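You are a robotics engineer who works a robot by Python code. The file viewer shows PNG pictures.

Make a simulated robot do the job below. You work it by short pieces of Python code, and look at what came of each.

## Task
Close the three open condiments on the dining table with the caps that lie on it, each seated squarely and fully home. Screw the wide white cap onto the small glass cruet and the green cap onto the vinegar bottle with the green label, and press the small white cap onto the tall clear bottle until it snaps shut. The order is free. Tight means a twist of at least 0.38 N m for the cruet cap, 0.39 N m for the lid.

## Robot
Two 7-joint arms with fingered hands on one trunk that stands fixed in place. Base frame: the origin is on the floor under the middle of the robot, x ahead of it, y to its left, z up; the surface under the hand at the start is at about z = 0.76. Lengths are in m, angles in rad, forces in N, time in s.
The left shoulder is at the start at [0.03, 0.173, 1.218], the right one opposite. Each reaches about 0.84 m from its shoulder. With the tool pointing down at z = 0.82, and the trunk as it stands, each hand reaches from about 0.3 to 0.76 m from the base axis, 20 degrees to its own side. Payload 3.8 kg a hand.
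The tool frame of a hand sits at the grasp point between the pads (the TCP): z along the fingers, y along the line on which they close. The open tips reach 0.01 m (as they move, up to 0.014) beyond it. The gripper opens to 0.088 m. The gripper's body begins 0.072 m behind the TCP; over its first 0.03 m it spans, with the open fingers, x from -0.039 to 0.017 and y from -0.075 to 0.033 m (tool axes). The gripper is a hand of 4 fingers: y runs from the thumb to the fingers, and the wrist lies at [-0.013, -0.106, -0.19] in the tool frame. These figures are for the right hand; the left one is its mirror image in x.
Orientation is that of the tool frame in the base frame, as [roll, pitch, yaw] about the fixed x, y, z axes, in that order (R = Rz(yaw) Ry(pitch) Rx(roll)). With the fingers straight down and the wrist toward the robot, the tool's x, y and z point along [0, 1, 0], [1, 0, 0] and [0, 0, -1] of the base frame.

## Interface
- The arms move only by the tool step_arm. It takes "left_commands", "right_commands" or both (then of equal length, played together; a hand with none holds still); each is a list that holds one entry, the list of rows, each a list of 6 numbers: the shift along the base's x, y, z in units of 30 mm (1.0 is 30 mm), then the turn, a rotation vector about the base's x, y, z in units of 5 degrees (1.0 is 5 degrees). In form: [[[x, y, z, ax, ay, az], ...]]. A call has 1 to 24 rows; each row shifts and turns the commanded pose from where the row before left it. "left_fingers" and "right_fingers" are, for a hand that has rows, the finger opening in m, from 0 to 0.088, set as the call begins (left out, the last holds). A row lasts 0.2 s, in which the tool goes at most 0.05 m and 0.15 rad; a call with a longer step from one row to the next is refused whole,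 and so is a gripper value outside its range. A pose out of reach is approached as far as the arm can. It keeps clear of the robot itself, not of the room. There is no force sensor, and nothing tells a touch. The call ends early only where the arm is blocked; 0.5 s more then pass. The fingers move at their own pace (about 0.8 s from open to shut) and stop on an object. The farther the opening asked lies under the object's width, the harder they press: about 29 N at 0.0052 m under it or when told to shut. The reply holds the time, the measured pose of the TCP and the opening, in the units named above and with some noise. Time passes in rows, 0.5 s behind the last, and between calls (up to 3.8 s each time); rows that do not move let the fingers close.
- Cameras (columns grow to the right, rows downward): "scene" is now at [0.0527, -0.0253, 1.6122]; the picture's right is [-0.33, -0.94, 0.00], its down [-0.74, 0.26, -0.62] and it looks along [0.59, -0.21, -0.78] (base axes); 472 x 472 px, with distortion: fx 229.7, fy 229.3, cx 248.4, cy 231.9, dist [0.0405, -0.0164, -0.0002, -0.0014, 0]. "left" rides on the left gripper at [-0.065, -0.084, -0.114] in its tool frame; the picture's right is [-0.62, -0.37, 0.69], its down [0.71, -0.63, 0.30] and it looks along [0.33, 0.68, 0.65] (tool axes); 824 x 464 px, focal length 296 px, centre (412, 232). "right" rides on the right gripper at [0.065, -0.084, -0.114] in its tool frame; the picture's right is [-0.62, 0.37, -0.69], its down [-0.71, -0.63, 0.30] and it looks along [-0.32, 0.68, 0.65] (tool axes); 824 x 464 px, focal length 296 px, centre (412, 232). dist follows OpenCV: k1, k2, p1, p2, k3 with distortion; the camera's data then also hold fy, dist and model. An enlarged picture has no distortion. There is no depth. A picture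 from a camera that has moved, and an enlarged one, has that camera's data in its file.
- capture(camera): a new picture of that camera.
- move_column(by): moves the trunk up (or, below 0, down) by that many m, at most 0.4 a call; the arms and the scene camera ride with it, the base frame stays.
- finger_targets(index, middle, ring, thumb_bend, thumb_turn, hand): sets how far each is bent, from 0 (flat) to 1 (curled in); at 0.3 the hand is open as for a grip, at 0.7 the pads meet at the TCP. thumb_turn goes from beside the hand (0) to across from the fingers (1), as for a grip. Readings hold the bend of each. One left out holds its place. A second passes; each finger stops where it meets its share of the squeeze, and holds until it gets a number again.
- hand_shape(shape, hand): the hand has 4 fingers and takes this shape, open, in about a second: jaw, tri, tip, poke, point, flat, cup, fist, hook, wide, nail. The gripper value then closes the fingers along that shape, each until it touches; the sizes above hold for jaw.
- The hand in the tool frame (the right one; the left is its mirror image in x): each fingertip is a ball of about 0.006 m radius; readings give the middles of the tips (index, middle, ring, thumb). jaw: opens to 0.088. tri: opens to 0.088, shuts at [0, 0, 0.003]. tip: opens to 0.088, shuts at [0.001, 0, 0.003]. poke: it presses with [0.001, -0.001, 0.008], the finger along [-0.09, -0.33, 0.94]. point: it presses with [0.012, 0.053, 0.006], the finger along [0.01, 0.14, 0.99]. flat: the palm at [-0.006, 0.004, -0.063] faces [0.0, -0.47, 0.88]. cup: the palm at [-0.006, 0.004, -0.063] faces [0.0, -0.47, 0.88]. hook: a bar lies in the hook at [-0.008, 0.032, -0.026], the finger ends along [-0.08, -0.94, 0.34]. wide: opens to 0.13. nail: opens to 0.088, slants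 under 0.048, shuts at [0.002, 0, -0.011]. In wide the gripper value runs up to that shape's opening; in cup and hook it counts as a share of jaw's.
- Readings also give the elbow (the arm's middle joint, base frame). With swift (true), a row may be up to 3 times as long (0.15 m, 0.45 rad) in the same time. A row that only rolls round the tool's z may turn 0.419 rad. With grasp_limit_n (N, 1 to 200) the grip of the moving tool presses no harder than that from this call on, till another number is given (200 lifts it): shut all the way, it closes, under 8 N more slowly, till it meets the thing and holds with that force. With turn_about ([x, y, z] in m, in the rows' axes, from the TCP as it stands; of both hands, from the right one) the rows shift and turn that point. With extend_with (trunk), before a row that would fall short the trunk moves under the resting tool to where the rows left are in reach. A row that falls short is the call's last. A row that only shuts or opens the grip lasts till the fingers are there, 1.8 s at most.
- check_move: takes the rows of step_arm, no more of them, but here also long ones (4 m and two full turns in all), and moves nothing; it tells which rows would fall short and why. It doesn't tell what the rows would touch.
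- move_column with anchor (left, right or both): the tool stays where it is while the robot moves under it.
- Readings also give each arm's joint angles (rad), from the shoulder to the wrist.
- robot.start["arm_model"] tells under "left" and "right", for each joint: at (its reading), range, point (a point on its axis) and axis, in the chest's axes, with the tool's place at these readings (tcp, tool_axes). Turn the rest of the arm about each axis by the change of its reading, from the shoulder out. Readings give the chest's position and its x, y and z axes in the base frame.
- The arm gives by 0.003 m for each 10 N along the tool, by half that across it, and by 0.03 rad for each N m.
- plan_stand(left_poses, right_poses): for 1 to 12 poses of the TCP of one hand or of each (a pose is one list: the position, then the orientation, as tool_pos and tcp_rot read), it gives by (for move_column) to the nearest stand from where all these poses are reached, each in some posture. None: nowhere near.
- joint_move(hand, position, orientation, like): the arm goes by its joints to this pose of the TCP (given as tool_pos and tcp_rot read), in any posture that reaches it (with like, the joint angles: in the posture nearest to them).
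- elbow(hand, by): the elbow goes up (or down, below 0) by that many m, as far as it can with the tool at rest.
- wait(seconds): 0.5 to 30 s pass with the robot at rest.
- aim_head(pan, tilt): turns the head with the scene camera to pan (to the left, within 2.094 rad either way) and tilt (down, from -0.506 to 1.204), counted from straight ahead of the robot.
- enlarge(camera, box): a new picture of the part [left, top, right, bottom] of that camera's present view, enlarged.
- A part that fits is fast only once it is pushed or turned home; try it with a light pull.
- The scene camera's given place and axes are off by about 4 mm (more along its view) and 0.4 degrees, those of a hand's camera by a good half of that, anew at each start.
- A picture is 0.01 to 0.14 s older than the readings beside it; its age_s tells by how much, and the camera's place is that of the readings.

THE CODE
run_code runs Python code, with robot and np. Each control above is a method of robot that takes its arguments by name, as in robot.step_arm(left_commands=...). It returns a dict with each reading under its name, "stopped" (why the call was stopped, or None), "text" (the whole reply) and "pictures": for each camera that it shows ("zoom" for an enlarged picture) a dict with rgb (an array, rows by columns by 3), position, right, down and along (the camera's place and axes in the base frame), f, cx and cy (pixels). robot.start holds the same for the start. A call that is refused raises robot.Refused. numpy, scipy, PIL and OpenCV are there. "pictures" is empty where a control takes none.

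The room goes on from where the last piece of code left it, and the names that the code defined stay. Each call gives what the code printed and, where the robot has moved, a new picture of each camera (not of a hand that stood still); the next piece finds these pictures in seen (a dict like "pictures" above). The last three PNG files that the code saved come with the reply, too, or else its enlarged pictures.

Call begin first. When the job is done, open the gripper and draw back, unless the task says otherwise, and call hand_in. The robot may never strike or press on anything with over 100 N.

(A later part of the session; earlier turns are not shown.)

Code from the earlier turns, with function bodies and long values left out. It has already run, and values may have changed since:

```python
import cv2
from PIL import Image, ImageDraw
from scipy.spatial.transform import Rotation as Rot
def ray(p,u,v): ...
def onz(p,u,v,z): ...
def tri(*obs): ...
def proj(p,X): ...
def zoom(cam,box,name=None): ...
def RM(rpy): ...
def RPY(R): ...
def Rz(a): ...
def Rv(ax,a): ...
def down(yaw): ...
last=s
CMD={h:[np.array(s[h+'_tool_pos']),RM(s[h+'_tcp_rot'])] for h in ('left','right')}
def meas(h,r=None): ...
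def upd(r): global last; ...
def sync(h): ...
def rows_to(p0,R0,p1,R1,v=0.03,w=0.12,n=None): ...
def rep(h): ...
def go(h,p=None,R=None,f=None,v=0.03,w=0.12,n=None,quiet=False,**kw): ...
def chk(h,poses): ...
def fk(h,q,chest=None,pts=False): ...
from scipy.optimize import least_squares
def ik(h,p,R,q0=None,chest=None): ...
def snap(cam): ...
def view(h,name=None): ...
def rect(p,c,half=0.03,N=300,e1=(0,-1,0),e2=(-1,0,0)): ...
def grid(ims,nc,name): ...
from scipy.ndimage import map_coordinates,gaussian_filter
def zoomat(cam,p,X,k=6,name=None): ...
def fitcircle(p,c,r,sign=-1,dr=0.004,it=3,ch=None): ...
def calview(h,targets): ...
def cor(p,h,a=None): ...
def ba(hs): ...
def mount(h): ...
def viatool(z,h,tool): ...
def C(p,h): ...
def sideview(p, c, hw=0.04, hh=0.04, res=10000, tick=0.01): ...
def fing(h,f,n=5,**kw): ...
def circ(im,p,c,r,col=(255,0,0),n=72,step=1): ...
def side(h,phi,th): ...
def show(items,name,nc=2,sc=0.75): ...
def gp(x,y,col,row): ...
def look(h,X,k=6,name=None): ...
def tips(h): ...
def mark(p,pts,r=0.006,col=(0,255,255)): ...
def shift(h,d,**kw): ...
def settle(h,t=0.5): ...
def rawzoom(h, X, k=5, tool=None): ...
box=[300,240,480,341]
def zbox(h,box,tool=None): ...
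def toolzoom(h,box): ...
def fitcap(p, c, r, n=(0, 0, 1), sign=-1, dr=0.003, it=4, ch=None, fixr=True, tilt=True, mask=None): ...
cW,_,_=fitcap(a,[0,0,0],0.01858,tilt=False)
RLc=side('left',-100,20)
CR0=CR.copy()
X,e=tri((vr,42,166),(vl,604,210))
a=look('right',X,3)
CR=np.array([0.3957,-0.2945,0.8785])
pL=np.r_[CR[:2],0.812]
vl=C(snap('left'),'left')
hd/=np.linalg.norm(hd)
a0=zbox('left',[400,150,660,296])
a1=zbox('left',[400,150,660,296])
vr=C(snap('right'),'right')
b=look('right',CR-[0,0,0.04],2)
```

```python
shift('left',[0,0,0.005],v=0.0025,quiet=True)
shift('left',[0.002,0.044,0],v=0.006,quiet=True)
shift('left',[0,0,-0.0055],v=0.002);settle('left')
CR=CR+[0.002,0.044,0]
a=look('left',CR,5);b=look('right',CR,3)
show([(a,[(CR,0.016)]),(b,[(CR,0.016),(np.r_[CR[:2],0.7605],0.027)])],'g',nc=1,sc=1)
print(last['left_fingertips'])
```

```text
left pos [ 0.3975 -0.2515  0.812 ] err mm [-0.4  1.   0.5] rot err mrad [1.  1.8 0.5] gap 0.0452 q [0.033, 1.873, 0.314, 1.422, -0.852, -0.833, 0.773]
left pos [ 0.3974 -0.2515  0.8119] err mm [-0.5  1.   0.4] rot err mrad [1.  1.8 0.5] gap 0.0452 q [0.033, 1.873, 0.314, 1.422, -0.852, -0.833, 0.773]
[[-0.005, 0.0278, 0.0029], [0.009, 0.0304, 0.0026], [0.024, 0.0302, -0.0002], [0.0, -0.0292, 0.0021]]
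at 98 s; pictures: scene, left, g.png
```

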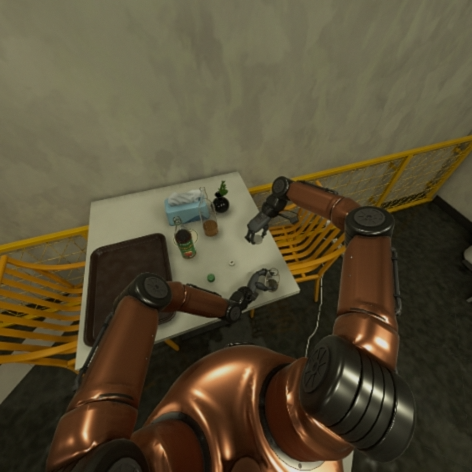

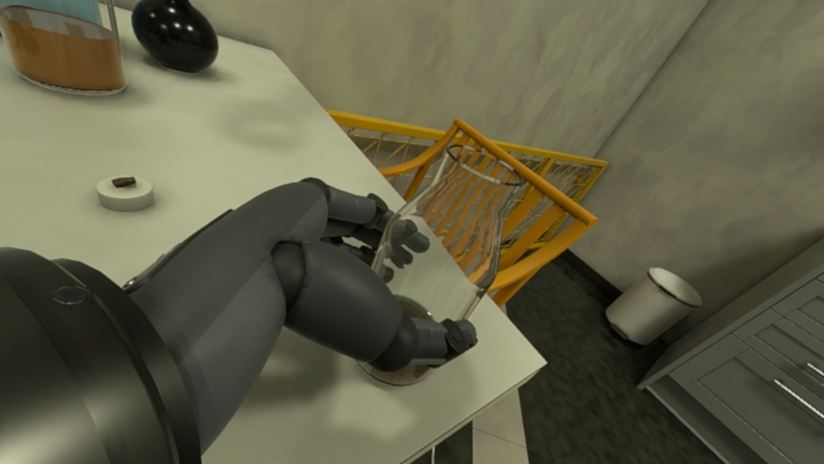

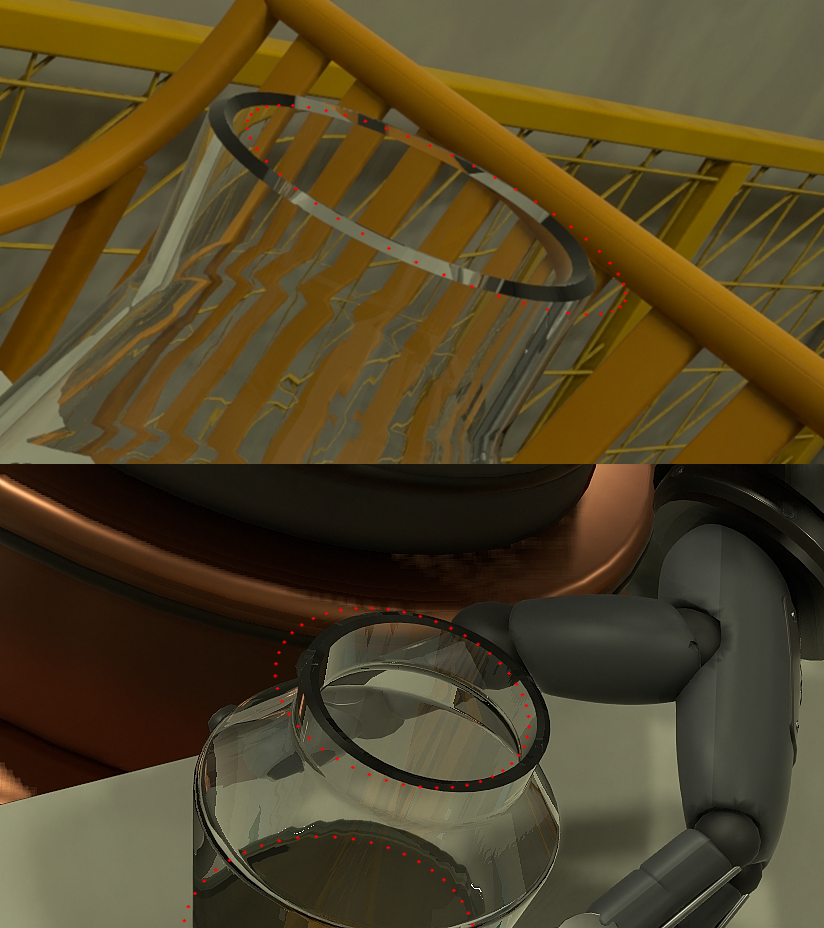

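```python
Lbox=[405,110,570,203]
a0=zbox('left',Lbox);b0=look('right',CR-[0,0,0.03],2.5)
fing('left',0.062,5)
a1=zbox('left',Lbox);b1=look('right',CR-[0,0,0.03],2.5)
fing('left',0.0,6,grasp_limit_n=6)
fing('left',0.0,5,grasp_limit_n=200)
a2=zbox('left',Lbox);b2=look('right',CR-[0,0,0.03],2.5)
cs=[(CR,0.016),(np.r_[CR[:2],0.7605],0.027)]
show([(a0,cs),(b0,cs),(a1,cs),(b1,cs),(a2,cs),(b2,cs)],'g',nc=2)
```

```text
left ask 0.062 gap 0.0632 [[-0.0051, 0.0371, 0.0044], [0.0088, 0.0367, 0.0029], [0.0228, 0.0383, 0.0003], [0.0002, -0.0379, 0.0035]] [0.42, 0.42, 0.42, 0.41, 0.99]
left ask 0.0 gap 0.046 [[-0.0041, 0.0274, 0.0023], [0.0089, 0.0299, 0.0036], [0.0226, 0.0303, 0.0004], [-0.0001, -0.0308, 0.002]] [0.5, 0.49, 0.49, 0.49, 1.0]
left ask 0.0 gap 0.0391 [[-0.0041, 0.0274, 0.0023], [0.0087, 0.0282, 0.0034], [0.0226, 0.0295, 0.0008], [-0.0014, -0.028, 0.0025]] [0.51, 0.5, 0.49, 0.55, 0.99]
at 103 s; pictures: scene, left, g.png
```

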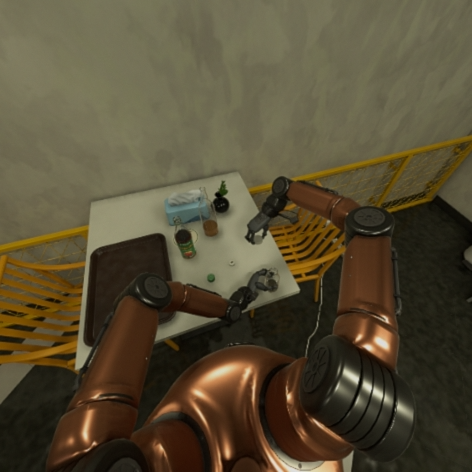

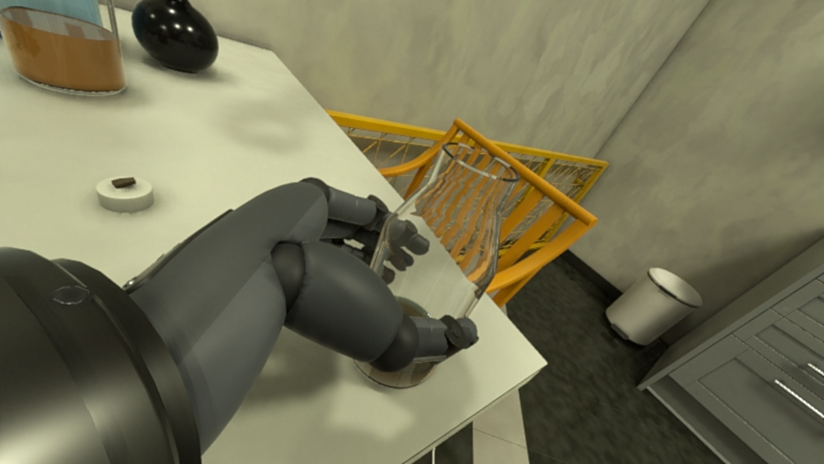

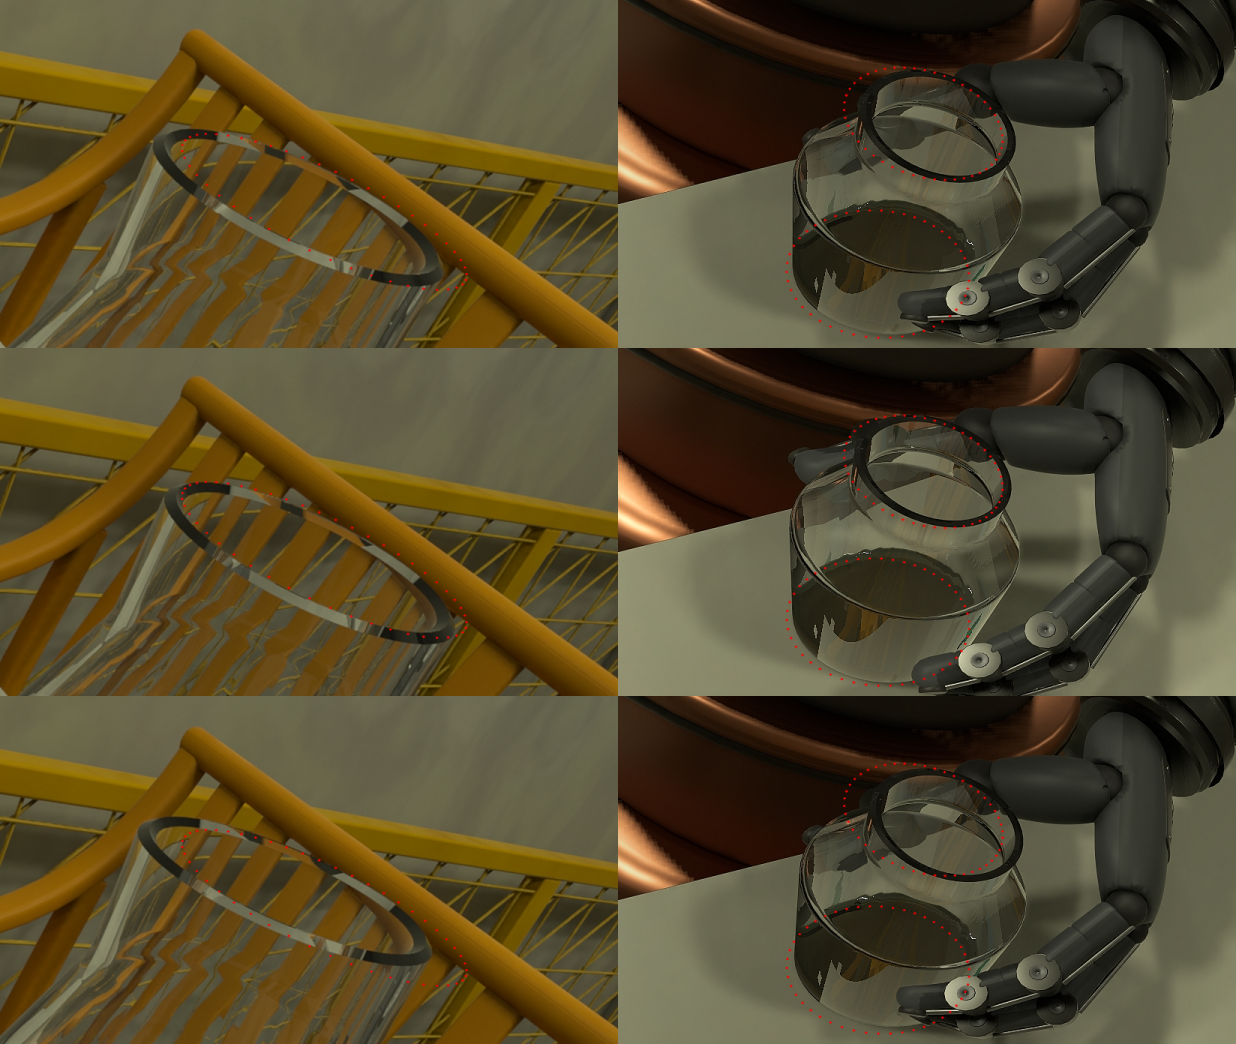

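```python
c,tl,e=fitcap(b2,CR+[0.003,0.003,0],0.016,sign=1,dr=0.002,tilt=False);print(c,tl,e)
CR,e=tri((a2,285/.75,(890-696)/.75),(b2,(945-618)/.75,(826-696)/.75));print(CR,e)
pc=np.r_[CR[:2],0.90]
chk('right',[(pc+[0,0,0.03],down(130)),(pc,down(130)),(pc-[0,0,0.018],down(130)),(pc-[0,0,0.018],down(70)),(pc-[0,0,0.018],down(10))])
go('right',pc+[0,0,0.035],down(130),v=0.02,quiet=True)
go('right',pc,down(130),v=0.01);settle('right')
a=zbox('left',[385,70,605,194]);b=zbox('right',box)
capw=lambda c0: CMD['right'][0]+CMD['right'][1]@c0
show([(a,[(CR,0.016),(capw(cW),0.0186),(capw(cW)-[0,0,0.011],0.019)]),(b,[(CR,0.016),(capw(cW),0.0186),(capw(cW)-[0,0,0.011],0.019)])],'g',nc=1,sc=1)
```

```text
[ 0.4022 -0.2486  0.8826] [-0.0003  0.0008] 0.1295051318833569
[ 0.4005 -0.248   0.878 ] [0.0005, 0.0005]
every row is in reach
right fingertips at the last pose, as now bent (base frame): [[0.419, -0.237, 0.878], [0.421, -0.251, 0.877], [0.401, -0.269, 0.936], [0.378, -0.251, 0.878]]
right pos [ 0.398  -0.2477  0.8976] err mm [-2.5  0.3 -2.4] rot err mrad [ 3.5  2.9 -4.5] gap 0.0292 q [1.004, 1.276, 0.983, 1.574, -0.915, 1.339, -1.934]
right pos [ 0.3981 -0.2477  0.8978] err mm [-2.4  0.3 -2.2] rot err mrad [ 3.5  2.9 -4.5] gap 0.0292 q [1.004, 1.276, 0.983, 1.574, -0.913, 1.339, -1.934]
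at 107 s; pictures: scene, right, g.png
```

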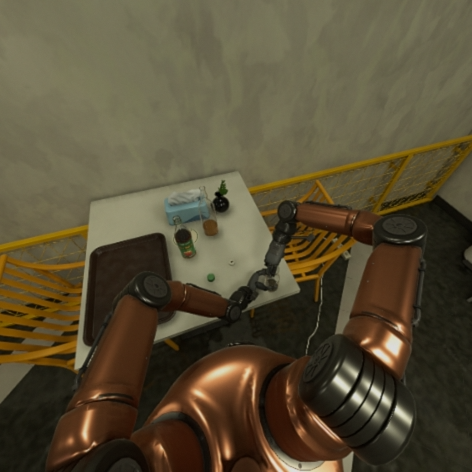

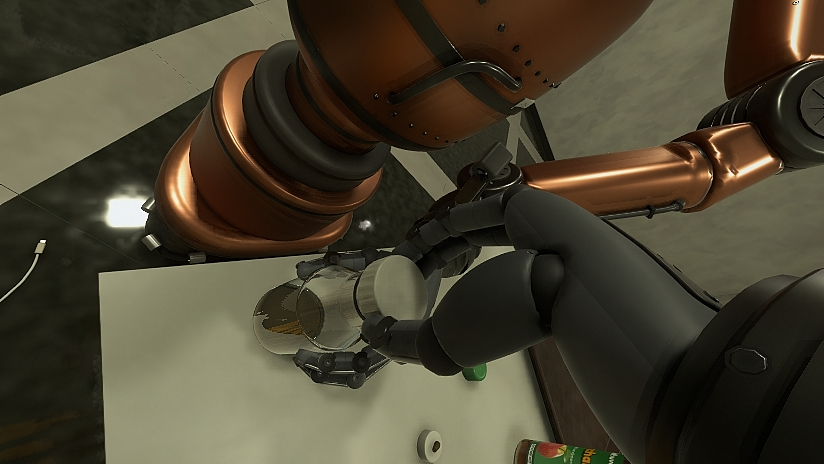

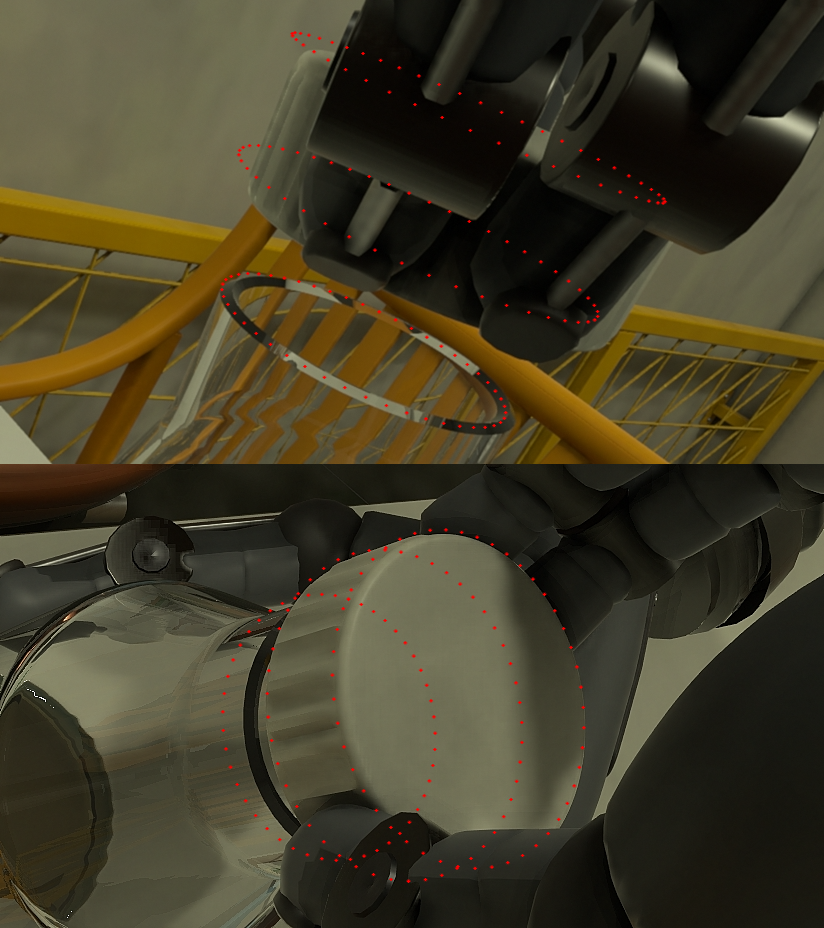

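```python
def fitarc(p,c,r,sign,arc,dr=0.003,it=3,ch=None,sig=1.0):
    # circle of known radius in the plane z=c[2]; arc: angles (deg) in that frame
    g=p['rgb'].astype(float).mean(2) if ch is None else ch(p['rgb'].astype(float))
    g=gaussian_filter(g,sig);c=np.array(c,float);th=np.radians(np.linspace(arc[0],arc[1],80))
    for k in range(it):
        rr=np.linspace(r-dr,r+dr,81)
        X=c+np.stack([np.outer(np.cos(th),rr),np.outer(np.sin(th),rr),np.zeros((80,81))],-1)
        uv=proj(p,X.reshape(-1,3))
        I=map_coordinates(g,[uv[:,1]-.5,uv[:,0]-.5],order=1,cval=np.nan).reshape(80,81)
        D=np.gradient(I,axis=1);D=abs(D) if sign==0 else sign*D
        ok=~np.isnan(D).any(1);j=np.argmax(np.nan_to_num(D),1)
        pts=np.stack([c[0]+np.cos(th)*rr[j],c[1]+np.sin(th)*rr[j]],1)[ok]
        o=least_squares(lambda a:(np.linalg.norm(pts-a[:2],axis=1)-r)*1e3,c[:2],loss='cauchy',f_scale=0.1,x_scale=1e-3)
        c[:2]=o.x;dr=max(dr/2,0.0007)
    return c,float(np.median(abs(o.fun)))
shift('right',[0.0017,0.001,0.008],v=0.004);settle('right')
a=zbox('left',[385,60,605,184]);b=zbox('right',box,meas('right'))
m,e=fitarc(b,CR,0.016,1,(-150,-30));print('mouth seen from right',m,e)
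pr,Rr=meas('right');cc,_,_=fitcap(toolzoom('right',box),cW,0.01858,tilt=False);print('cap in tool',cc,'cap world',pr+Rr@cW)
grid([sideview(a,CR+[0,0,0.013],0.03,0.022,14000,0.005)],1,'sv')
show([(b,[(m,0.016),(pr+Rr@cW,0.0186)])],'g',nc=1,sc=1)
```

```text
right pos [ 0.4014 -0.2471  0.9076] err mm [-0.8 -0.1 -0.4] rot err mrad [ 4.2  2.2 -4.5] gap 0.0292 q [0.998, 1.262, 0.991, 1.573, -0.899, 1.349, -1.932]
right pos [ 0.4013 -0.2474  0.9074] err mm [-0.9 -0.4 -0.6] rot err mrad [ 3.5  2.9 -4.5] gap 0.0292 q [0.998, 1.262, 0.991, 1.573, -0.899, 1.349, -1.932]
mouth seen from right [ 0.3993 -0.2456  0.878 ] 0.033052038044880175
cap in tool [-0.0021  0.0014  0.0001] cap world [ 0.4018 -0.247   0.9089]
at 108 s; pictures: scene, right, sv.png, g.png
```

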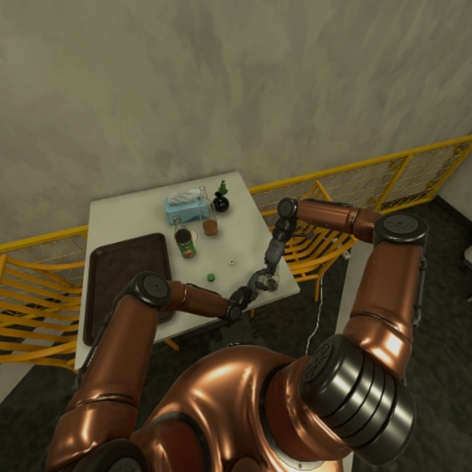

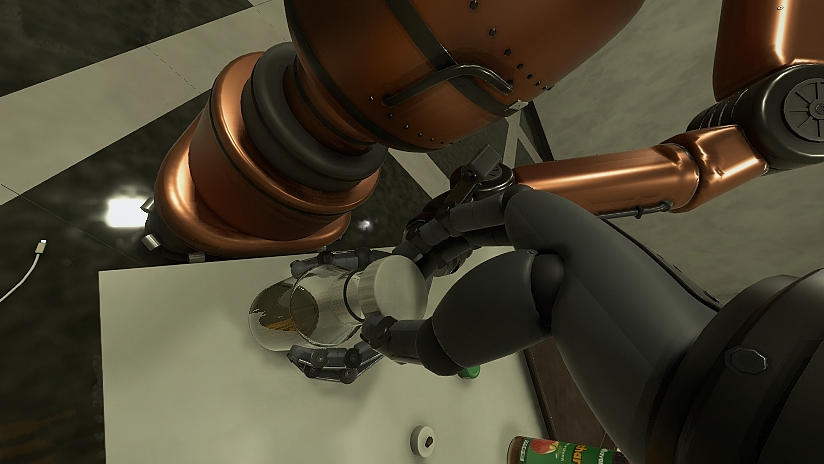

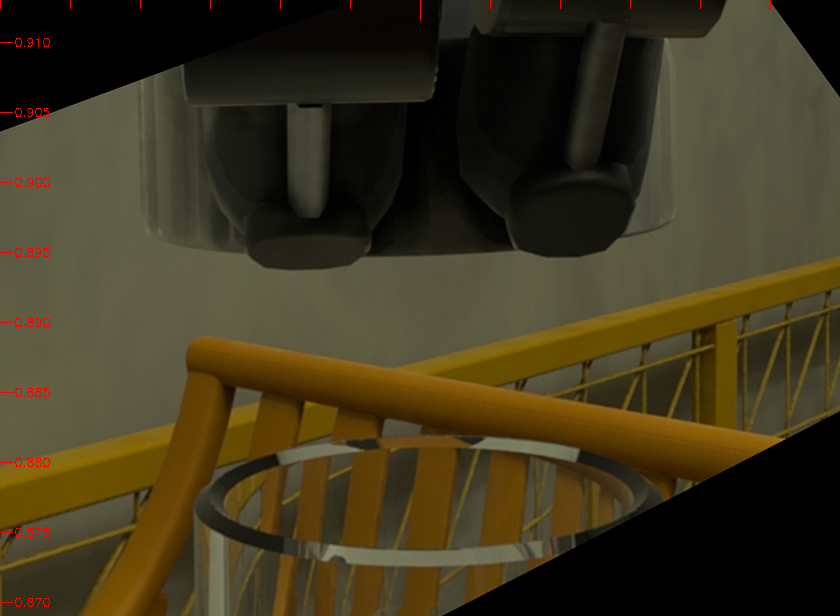

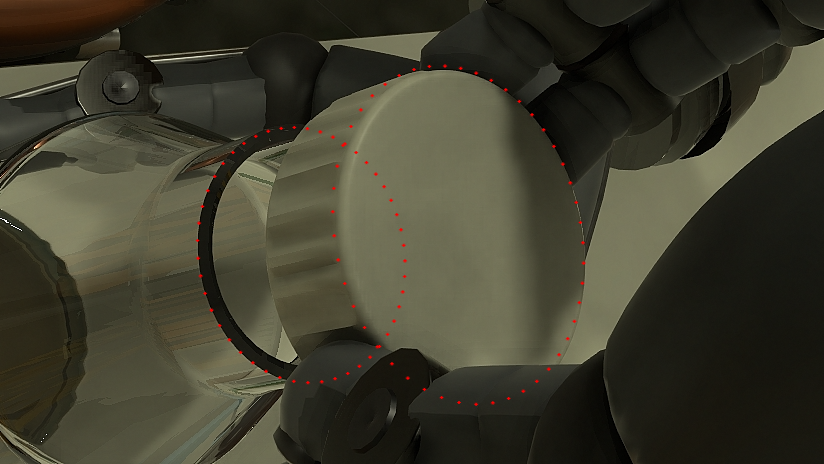

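```python
shift('right',[-0.0028,0.0021,-0.006],v=0.003);settle('right')
def relW(name='sv'):
    a=zbox('left',[385,80,605,204]);b=zbox('right',box,meas('right'))
    pr,Rr=meas('right');cw=pr+Rr@cW
    m,e=fitarc(b,np.r_[CR[:2],0.8772],0.016,1,(-150,-30));cc,e2=fitarc(b,cw,0.01858,0,(-130,150),dr=0.001)
    print('mouth',m,e,'cap',cc,e2,'mouth-cap mm',(m-cc)*1e3)
    return a,b,m,cc
a,b,m,cc=relW()
s1=sideview(a,CR+[0,0,0.008],0.03,0.018,14000,0.005)
shift('right',[0,0,-0.010],v=0.003);settle('right')
a=zbox('left',[385,80,605,204]);b=zbox('right',box,meas('right'))
grid([s1,sideview(a,CR+[0,0,0.008],0.03,0.018,14000,0.005)],1,'sv')
show([(b,[])],'g',nc=1,sc=1)
```

```text
right pos [ 0.3989 -0.2452  0.9016] err mm [-0.5 -0.3 -0.4] rot err mrad [ 3.5  2.9 -4.5] gap 0.0292 q [0.998, 1.271, 0.983, 1.578, -0.908, 1.337, -1.929]
right pos [ 0.3989 -0.2452  0.9014] err mm [-0.5 -0.3 -0.6] rot err mrad [ 3.5  2.9 -4.5] gap 0.0292 q [0.998, 1.271, 0.983, 1.578, -0.908, 1.337, -1.929]
mouth [ 0.3986 -0.2456  0.8772] 0.04166333553869486 cap [ 0.4    -0.2443  0.9029] 0.2007953709087136 mouth-cap mm [ -1.4586  -1.255  -25.7064]
right pos [ 0.3991 -0.2451  0.889 ] err mm [-0.3 -0.2 -3. ] rot err mrad [ 3.5  2.9 -4.5] gap 0.0292 q [0.995, 1.29, 0.967, 1.566, -0.918, 1.325, -1.939]
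right pos [ 0.3991 -0.2453  0.8892] err mm [-0.3 -0.4 -2.8] rot err mrad [ 3.5  2.9 -4.5] gap 0.0292 q [0.995, 1.29, 0.967, 1.566, -0.918, 1.325, -1.939]
at 112 s; pictures: scene, right, sv.png, g.png
```

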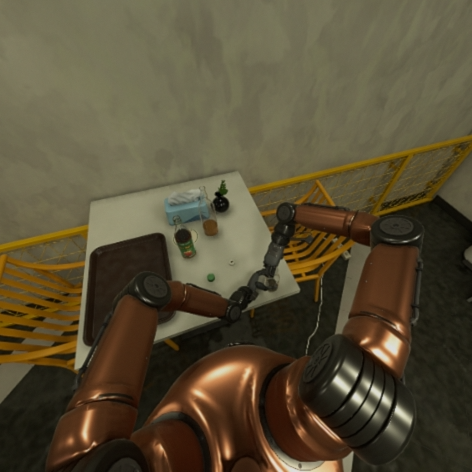

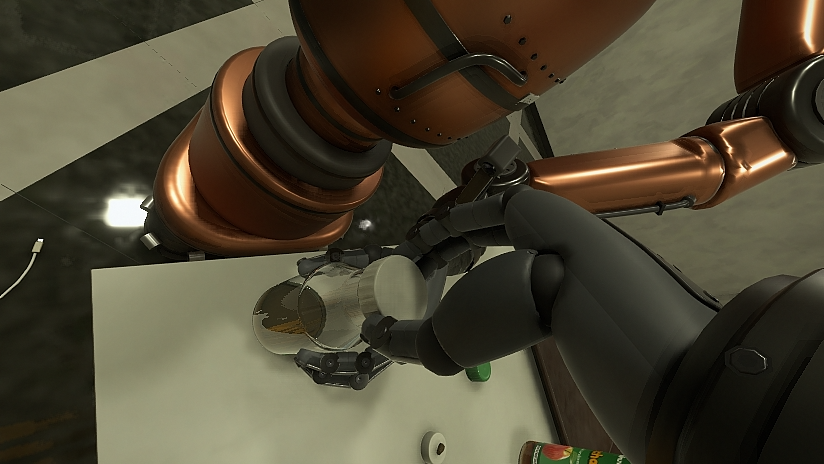

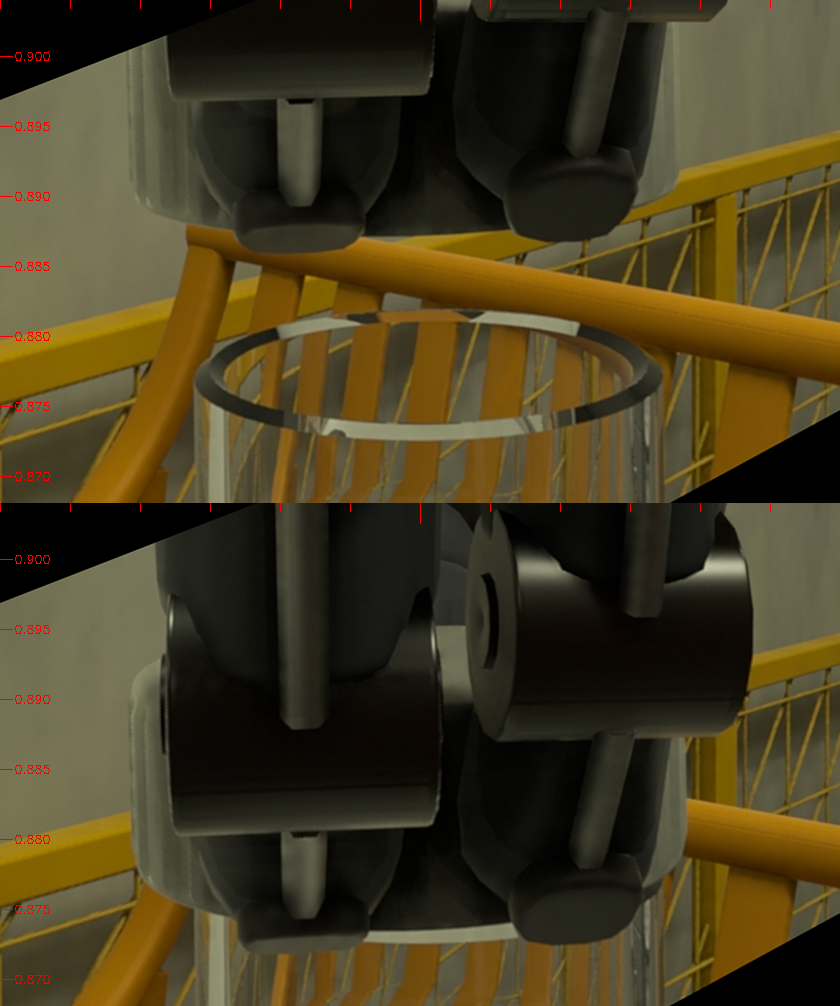

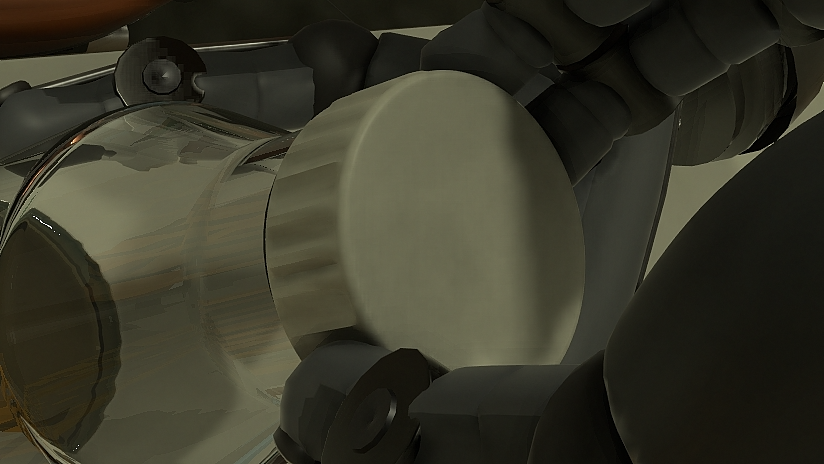

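```python
shift('right',[-0.0008,-0.0018,0.0],n=2);settle('right')
def lookW():
    a=zbox('left',[385,90,605,214]);b=zbox('right',box,meas('right'))
    sv=sideview(a,CR+[0,0,0.003],0.0294,0.018,14000,0.005)
    sv=cv2.resize(sv,(824,sv.shape[0]))
    Image.fromarray(np.vstack([sv,b['rgb']])).save('g.png');return a,b
a,b=lookW()
```

```text
right pos [ 0.3986 -0.2461  0.8913] err mm [ 0.   0.6 -0.7] rot err mrad [ 3.5  2.9 -4.5] gap 0.0291 q [0.998, 1.288, 0.967, 1.564, -0.918, 1.328, -1.944]
right pos [ 0.3986 -0.2461  0.8914] err mm [ 0.   0.6 -0.6] rot err mrad [ 3.5  2.9 -4.5] gap 0.0291 q [0.998, 1.288, 0.967, 1.564, -0.918, 1.326, -1.943]
at 113 s; pictures: scene, g.png
```

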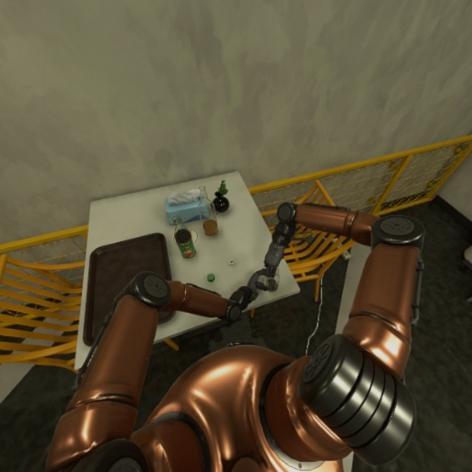

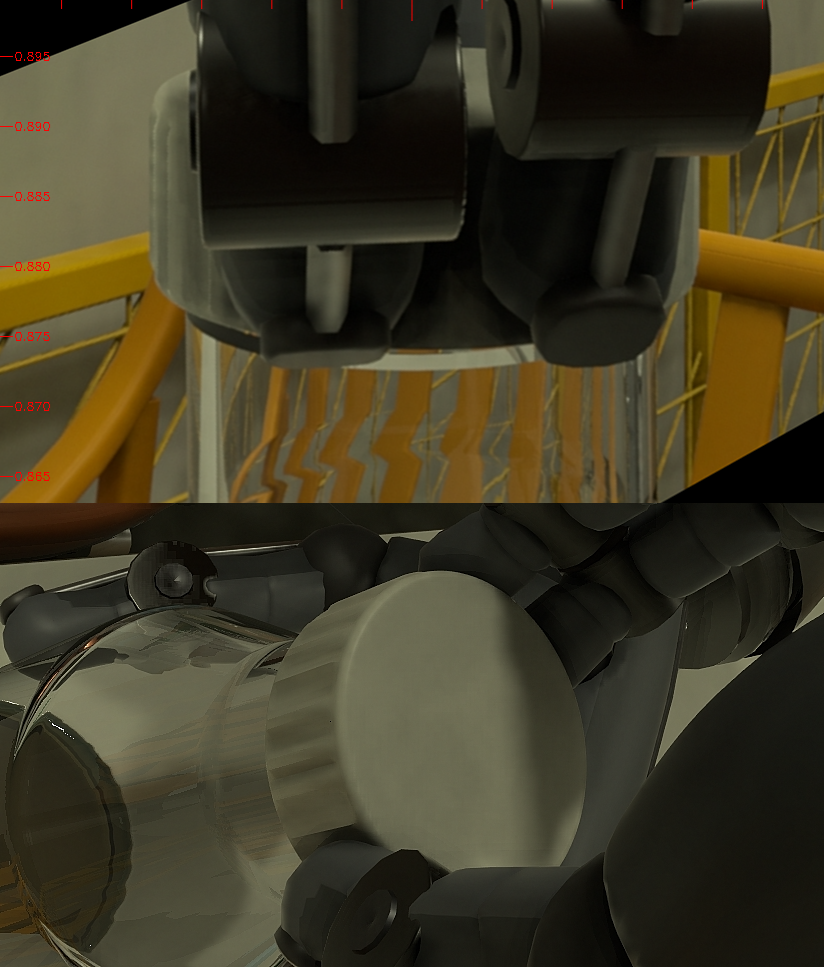

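```python
ims=[]
for i in range(5):
    shift('right',[0,0,-0.002],n=2,quiet=True);upd(robot.wait(seconds=0.5))
    print(CMD['right'][0][2],meas('right')[0],meas('left')[0],np.array(last['right_fingertips'])[[0,1,3],2])
    a=zbox('left',[385,90,605,214]);ims.append(sideview(a,CR+[0,0,0.003],0.028,0.016,10000,0.005))
grid(ims,2,'sv')
```

```text
0.89 [ 0.3992 -0.2482  0.8885] [ 0.3974 -0.2515  0.8116] [0.0023 0.0045 0.0022]
0.888 [ 0.3996 -0.2459  0.8855] [ 0.3974 -0.2516  0.8116] [0.0027 0.0041 0.0024]
0.886 [ 0.3987 -0.248   0.8848] [ 0.3974 -0.2516  0.8116] [0.0027 0.0041 0.0023]
0.884 [ 0.3996 -0.2467  0.882 ] [ 0.3975 -0.2516  0.8117] [0.0027 0.0046 0.0021]
0.882 [ 0.3992 -0.2468  0.8816] [ 0.3974 -0.2517  0.8116] [0.0027 0.0037 0.0017]
at 119 s; pictures: scene, right, sv.png
```

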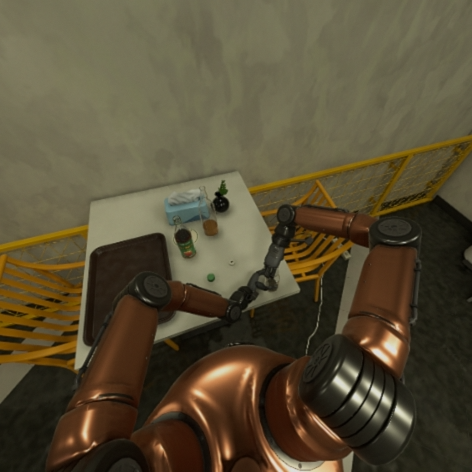

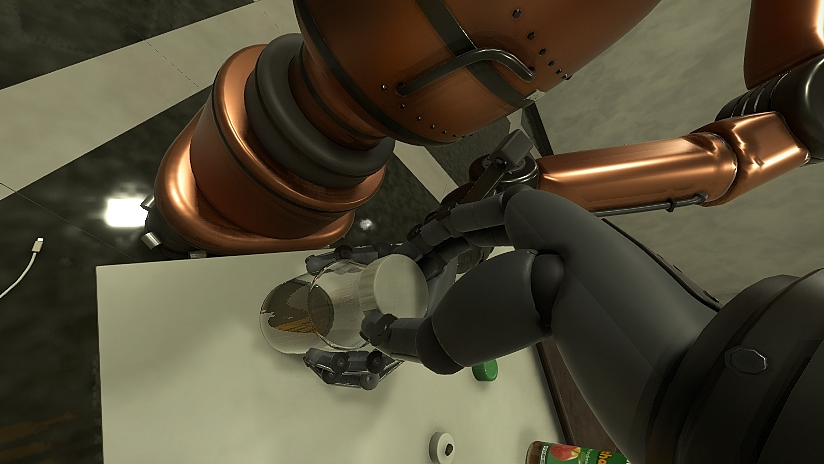

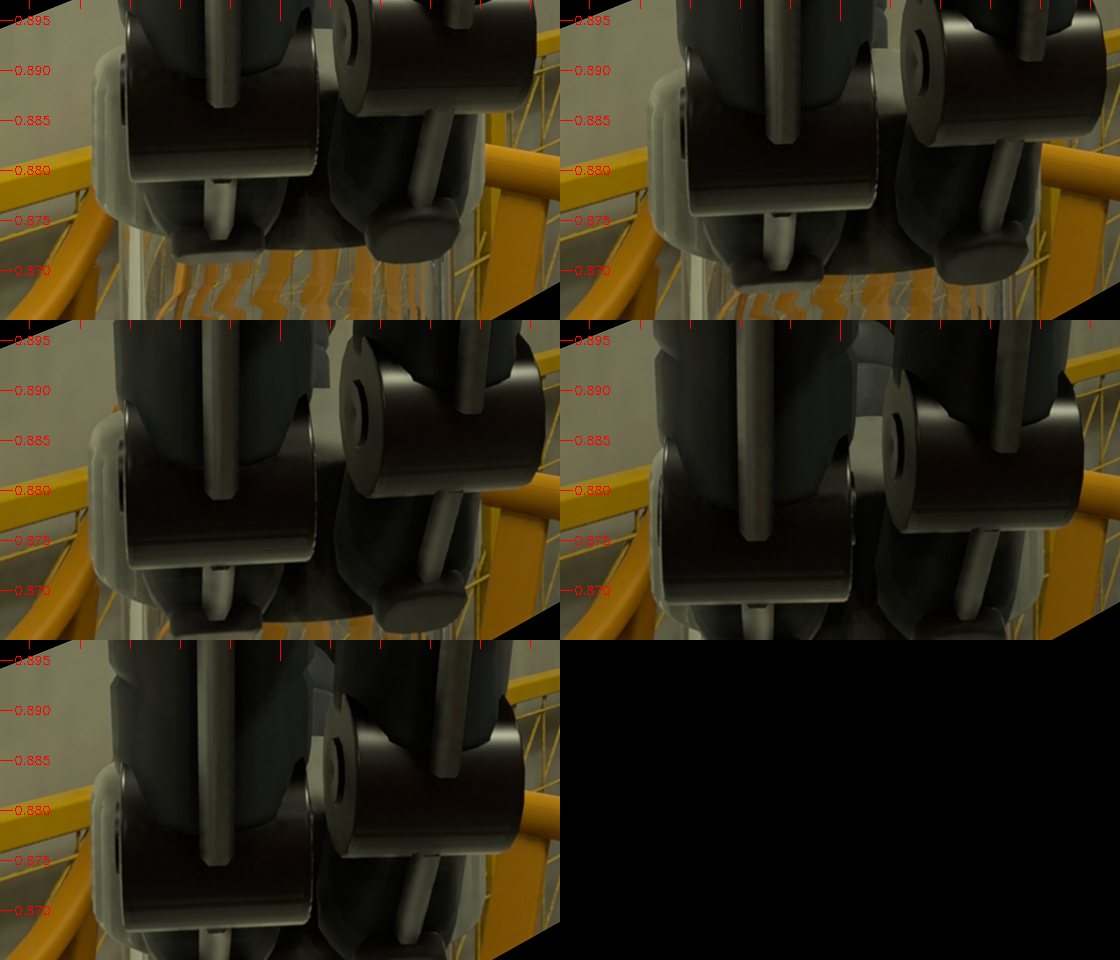

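```python
def rotest(p0,p1,mask):
    g0=cv2.cvtColor(p0['rgb'],cv2.COLOR_RGB2GRAY);g1=cv2.cvtColor(p1['rgb'],cv2.COLOR_RGB2GRAY)
    f0=cv2.goodFeaturesToTrack(g0,150,0.03,6,mask=mask);f1,st,_=cv2.calcOpticalFlowPyrLK(g0,g1,f0,None,winSize=(21,21))
    f0=f0[st[:,0]==1,0];f1=f1[st[:,0]==1,0]
    A=np.array([ray(p0,*u)[1] for u in f0]);B=np.array([ray(p0,*u)[1] for u in f1])
    o=least_squares(lambda w:((Rot.from_rotvec(w).apply(B)-A)*1e3).ravel(),np.zeros(3),loss='cauchy',f_scale=0.7)
    return np.round(o.x*1e3,1)
Lmask=np.zeros((464,824),np.uint8);Lmask[200:460,600:820]=255
fing('right',0.0,4,grasp_limit_n=200)
Lref=snap('left');LR0=meas('left');YAW=130
def status(tag=''):
    p,R=meas('right');e=Rot.from_matrix(R@CMD['right'][1].T).as_rotvec()*1e3
    pl,Rl=meas('left');el=Rot.from_matrix(Rl@LR0[1].T).as_rotvec()*1e3
    print(tag,'R pos',p,'dpos',np.round((p-CMD['right'][0])*1e3,1),'drot',np.round(e,1),'gap',last['right_finger_gap'],'| L dpos',np.round((pl-LR0[0])*1e3,1),'drot',np.round(el,1),'cam',rotest(Lref,snap('left'),Lmask))
def turn(step,n,dz=0,w=0.07,pics=True):
    global YAW
    ims=[]
    for i in range(n):
        YAW-=step;r=go('right',CMD['right'][0]+[0,0,dz],down(YAW),w=w,quiet=True);status(YAW)
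        if pics:
            b=zoom('right',box);a=zbox('left',LB);sv=sideview(a,NECK,0.028,0.016,7360,0.005)
            ims+=[cv2.resize(b['rgb'],(412,235),interpolation=cv2.INTER_AREA),cv2.resize(sv,(412,235))]
        if r.get('stopped'): break
    if pics: grid(ims,4 if n>3 else 2,'turn')
LB=[385,100,605,224];NECK=CR-[0,0,0.001]
status('start')
turn(15,4,dz=-0.0001)
```

```text
right ask 0.0 gap 0.0238 [[0.0087, 0.0184, 0.0026], [-0.0079, 0.02, 0.0034], [-0.0208, -0.0033, -0.0548], [-0.0008, -0.0212, 0.0026]] [0.58, 0.57, 1.0, 0.6, 1.0]
start R pos [ 0.3992 -0.2471  0.8816] dpos [ 0.6 -0.4 -0.4] drot [ 7.9  4.  -5.5] gap 0.0238 | L dpos [0. 0. 0.] drot [0. 0. 0.] cam [0.  0.1 0.1]
115 R pos [ 0.3995 -0.2469  0.8817] dpos [ 0.9 -0.2 -0.2] drot [ 3.3  3.8 -0.7] gap 0.0234 | L dpos [0.2 0.1 0.1] drot [-0.  0. -2.] cam [-0.5  0.8 -1.4]
100 R pos [ 0.3989 -0.2466  0.8818] dpos [0.3 0.1 0. ] drot [ 1.2  2.2 -0.9] gap 0.0231 | L dpos [-0.5  0.1  0. ] drot [-0.  0. -2.] cam [-0.6 -0.6 -2.7]
85 R pos [ 0.3987 -0.2463  0.8818] dpos [0.1 0.4 0.1] drot [ 3.5 -1.3 -3.3] gap 0.023 | L dpos [-0.4  0.   0.1] drot [-0.  0. -2.] cam [-0.8 -0.5 -2.8]
70 R pos [ 0.3989 -0.2464  0.8817] dpos [0.3 0.3 0.1] drot [4.1 0.7 1.5] gap 0.0235 | L dpos [-0.1 -0.1  0.1] drot [ 0.3  1.7 -1.7] cam [-0.6  0.  -2.6]
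at 125 s; pictures: scene, right, turn.png
```

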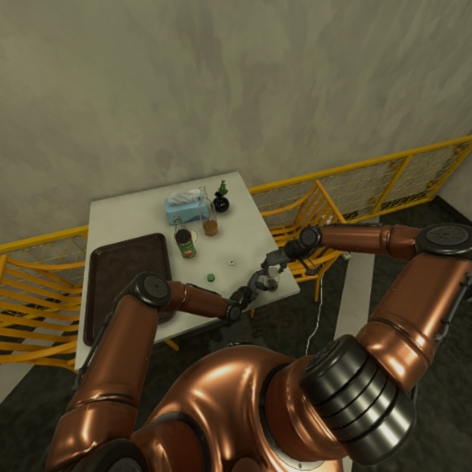

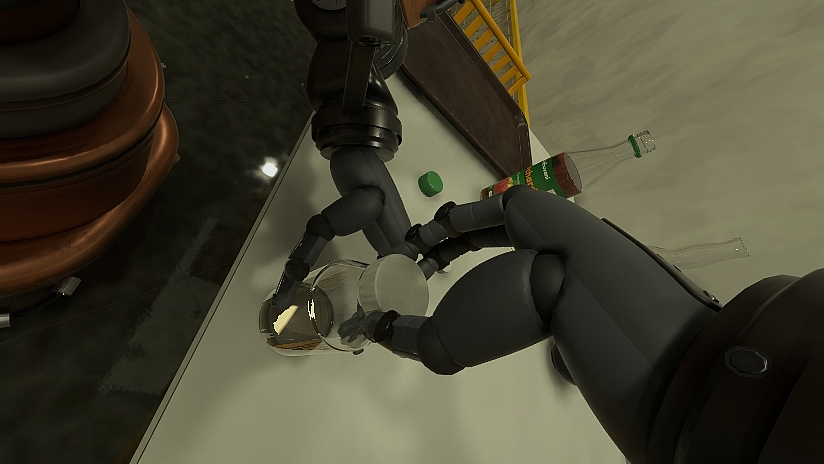

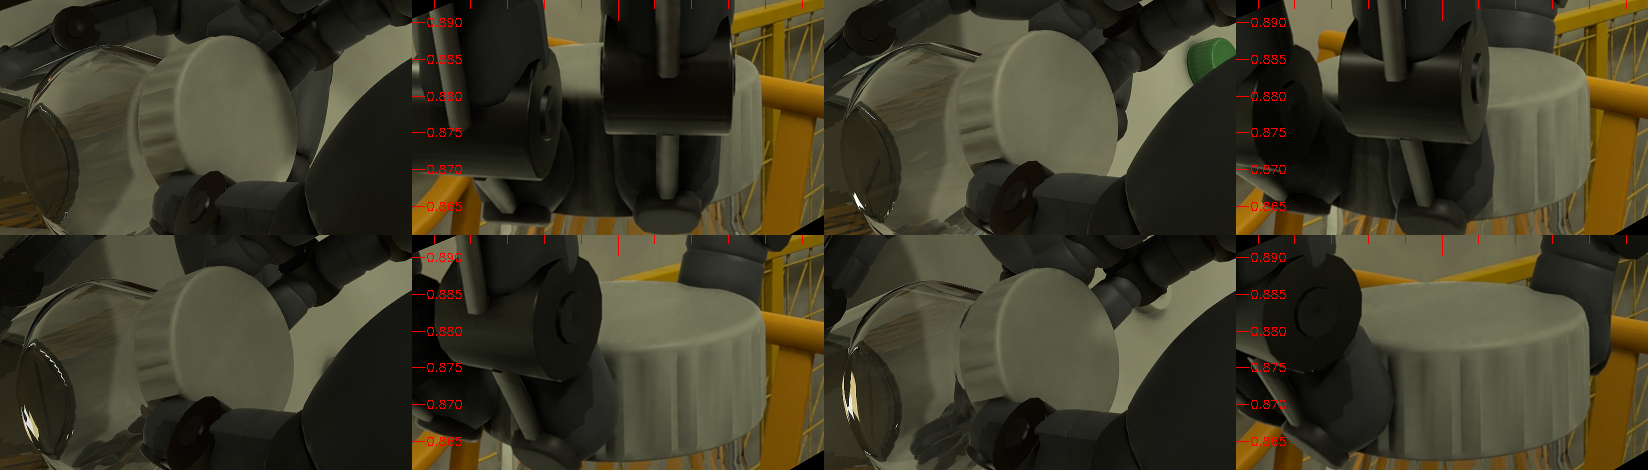

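```python
turn(15,4,dz=-0.0001)
print(last['right_joint angles'],last['right_elbow'],last['left_elbow'])
```

```text
55 R pos [ 0.3989 -0.2459  0.8821] dpos [0.3 0.8 0.6] drot [ 1.  -3.1 -6.7] gap 0.0235 | L dpos [ 0.  -0.3  0.1] drot [ 1.3  1.9 -3.6] cam [-0.4  1.5 -2.6]
40 R pos [ 0.398  -0.2456  0.8799] dpos [-0.6  1.1 -1.5] drot [-1.7  2.  -0.9] gap 0.0235 | L dpos [-0.4  0.1  0. ] drot [ 1.   0.2 -3.9] cam [-0.8  1.1 -1.4]
25 R pos [ 0.3981 -0.2473  0.8808] dpos [-0.5 -0.6 -0.5] drot [-4.2  4.2 -3.1] gap 0.0232 | L dpos [-0.5 -0.2 -0.1] drot [ 3.  -0.2 -3.9] cam [ 0.   0.3 -2.6]
10 R pos [ 0.398  -0.2472  0.8809] dpos [-0.6 -0.5 -0.3] drot [ 1.5  2.9 -5.3] gap 0.0247 | L dpos [-0.3 -0.2  0. ] drot [ 3.  -0.2 -3.9] cam [-0.1 -0.3 -1.9]
[0.483, 0.822, -0.024, 2.288, -0.241, -0.639, -0.536] [0.2571, -0.3539, 1.3566] [0.3264, 0.127, 1.1031]
at 130 s; pictures: scene, right, turn.png
```

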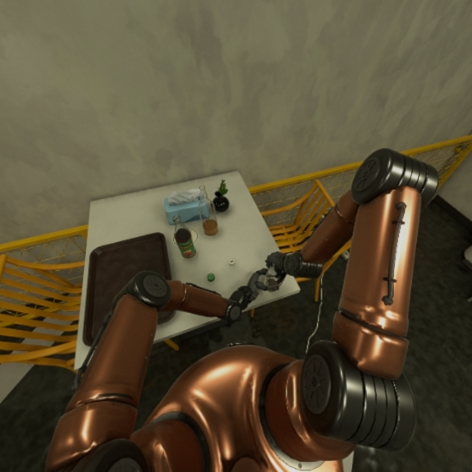

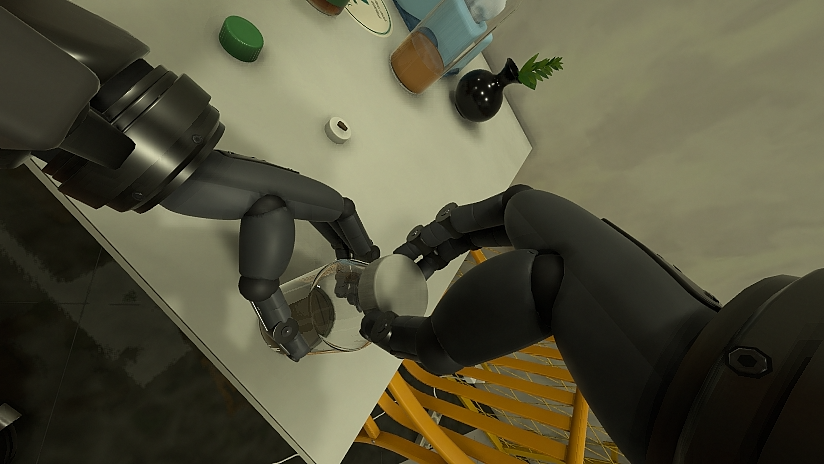

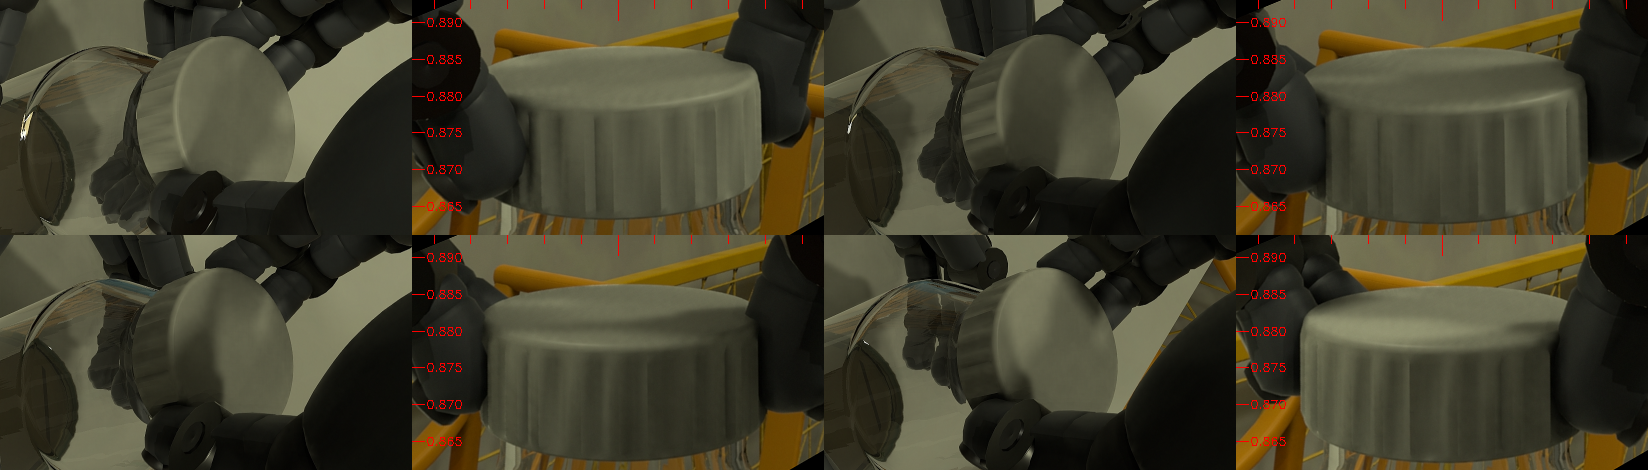

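```python
def regrip(yaw,f_open=0.056,dz=0.0,name=None):
    global YAW
    fing('right',f_open,4);status('open')
    a=zbox('left',LB)
    YAW=yaw;go('right',CMD['right'][0]+[0,0,dz],down(YAW),w=0.14,quiet=True);status('back')
    fing('right',0.0,6,grasp_limit_n=8);fing('right',0.0,3,grasp_limit_n=200);status('shut')
    return a
HS=[]
HS.append(regrip(130,dz=-0.0003))
turn(20,6,dz=-0.00015)
```

```text
right ask 0.056 gap 0.056 [[0.0067, 0.0336, 0.003], [-0.0075, 0.0339, 0.0043], [-0.021, -0.0053, -0.0463], [-0.0008, -0.0349, 0.0015]] [0.44, 0.44, 0.95, 0.45, 0.99]
open R pos [ 0.3983 -0.2474  0.8809] dpos [-0.3 -0.7 -0.3] drot [ 1.7  1.9 -4.3] gap 0.056 | L dpos [-0.1  0.1  0. ] drot [-0.2 -1.  -0.2] cam [-0.3 -0.8 -0.9]
back R pos [ 0.3992 -0.2466  0.8806] dpos [ 0.6  0.1 -0.3] drot [ 1.5 -2.7  1.5] gap 0.0558 | L dpos [-0.2 -0.1 -0.1] drot [ 2.1  0.3 -0.9] cam [-0.3  0.5 -0.1]
right ask 0.0 gap 0.0296 [[0.0072, 0.0212, 0.0038], [-0.0065, 0.0215, 0.0033], [-0.0201, -0.0044, -0.0542], [-0.0002, -0.0229, 0.0018]] [0.56, 0.57, 1.0, 0.55, 1.0]
right ask 0.0 gap 0.023 [[0.0087, 0.0189, 0.0027], [-0.0094, 0.0185, 0.0038], [-0.0206, -0.0046, -0.056], [-0.0009, -0.0215, 0.0024]] [0.58, 0.58, 1.0, 0.58, 1.0]
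shut R pos [ 0.3991 -0.2462  0.8802] dpos [ 0.5  0.5 -0.7] drot [ 1.7 -1.2 -0.5] gap 0.023 | L dpos [0. 0. 0.] drot [ 0.1  0.7 -1.9] cam [ 0.1  0.9 -1.3]
110 R pos [ 0.398  -0.2483  0.8815] dpos [-0.6 -1.6  0.7] drot [ 5.9  3.2 -3.5] gap 0.0232 | L dpos [-0.2 -0.5 -0.1] drot [ 2.1  0.3 -1.9] cam [ 0.1  0.2 -2.1]
90 R pos [ 0.399  -0.2456  0.8802] dpos [ 0.4  1.1 -0.4] drot [4.6 2.  0.6] gap 0.0228 | L dpos [-0.3 -0.3 -0.1] drot [ 2.5  2.7 -1.5] cam [ 0.4  1.4 -2.1]
70 R pos [ 0.3993 -0.2458  0.8802] dpos [ 0.7  0.9 -0.3] drot [ 4.7 -0.6  3.5] gap 0.0235 | L dpos [-0.2 -0.3  0. ] drot [ 2.5  2.7 -0.5] cam [ 0.5  1.6 -1.6]
50 R pos [ 0.3984 -0.2466  0.8809] dpos [-0.2  0.1  0.6] drot [-0.2 -1.1 -3.5] gap 0.0231 | L dpos [-0.5 -0.5  0. ] drot [ 2.2  1.  -1.8] cam [-0.1  0.8 -2.2]
30 R pos [ 0.3979 -0.247   0.8813] dpos [-0.7 -0.3  1.1] drot [ 4.9 -2.5 -3.4] gap 0.0237 | L dpos [-0.4 -0.2  0.2] drot [ 2.2  1.  -1.8] cam [ 0.5  0.4 -2.4]
10 R pos [ 0.3985 -0.2468  0.8801] dpos [-0.1 -0.1  0.1] drot [-4.7  3.8 -0.3] gap 0.0237 | L dpos [-0.2 -1.8  0.4] drot [ 2.2  1.  -1.8] cam [ 1.   0.6 -2.9]
at 148 s; pictures: scene, turn.png
```

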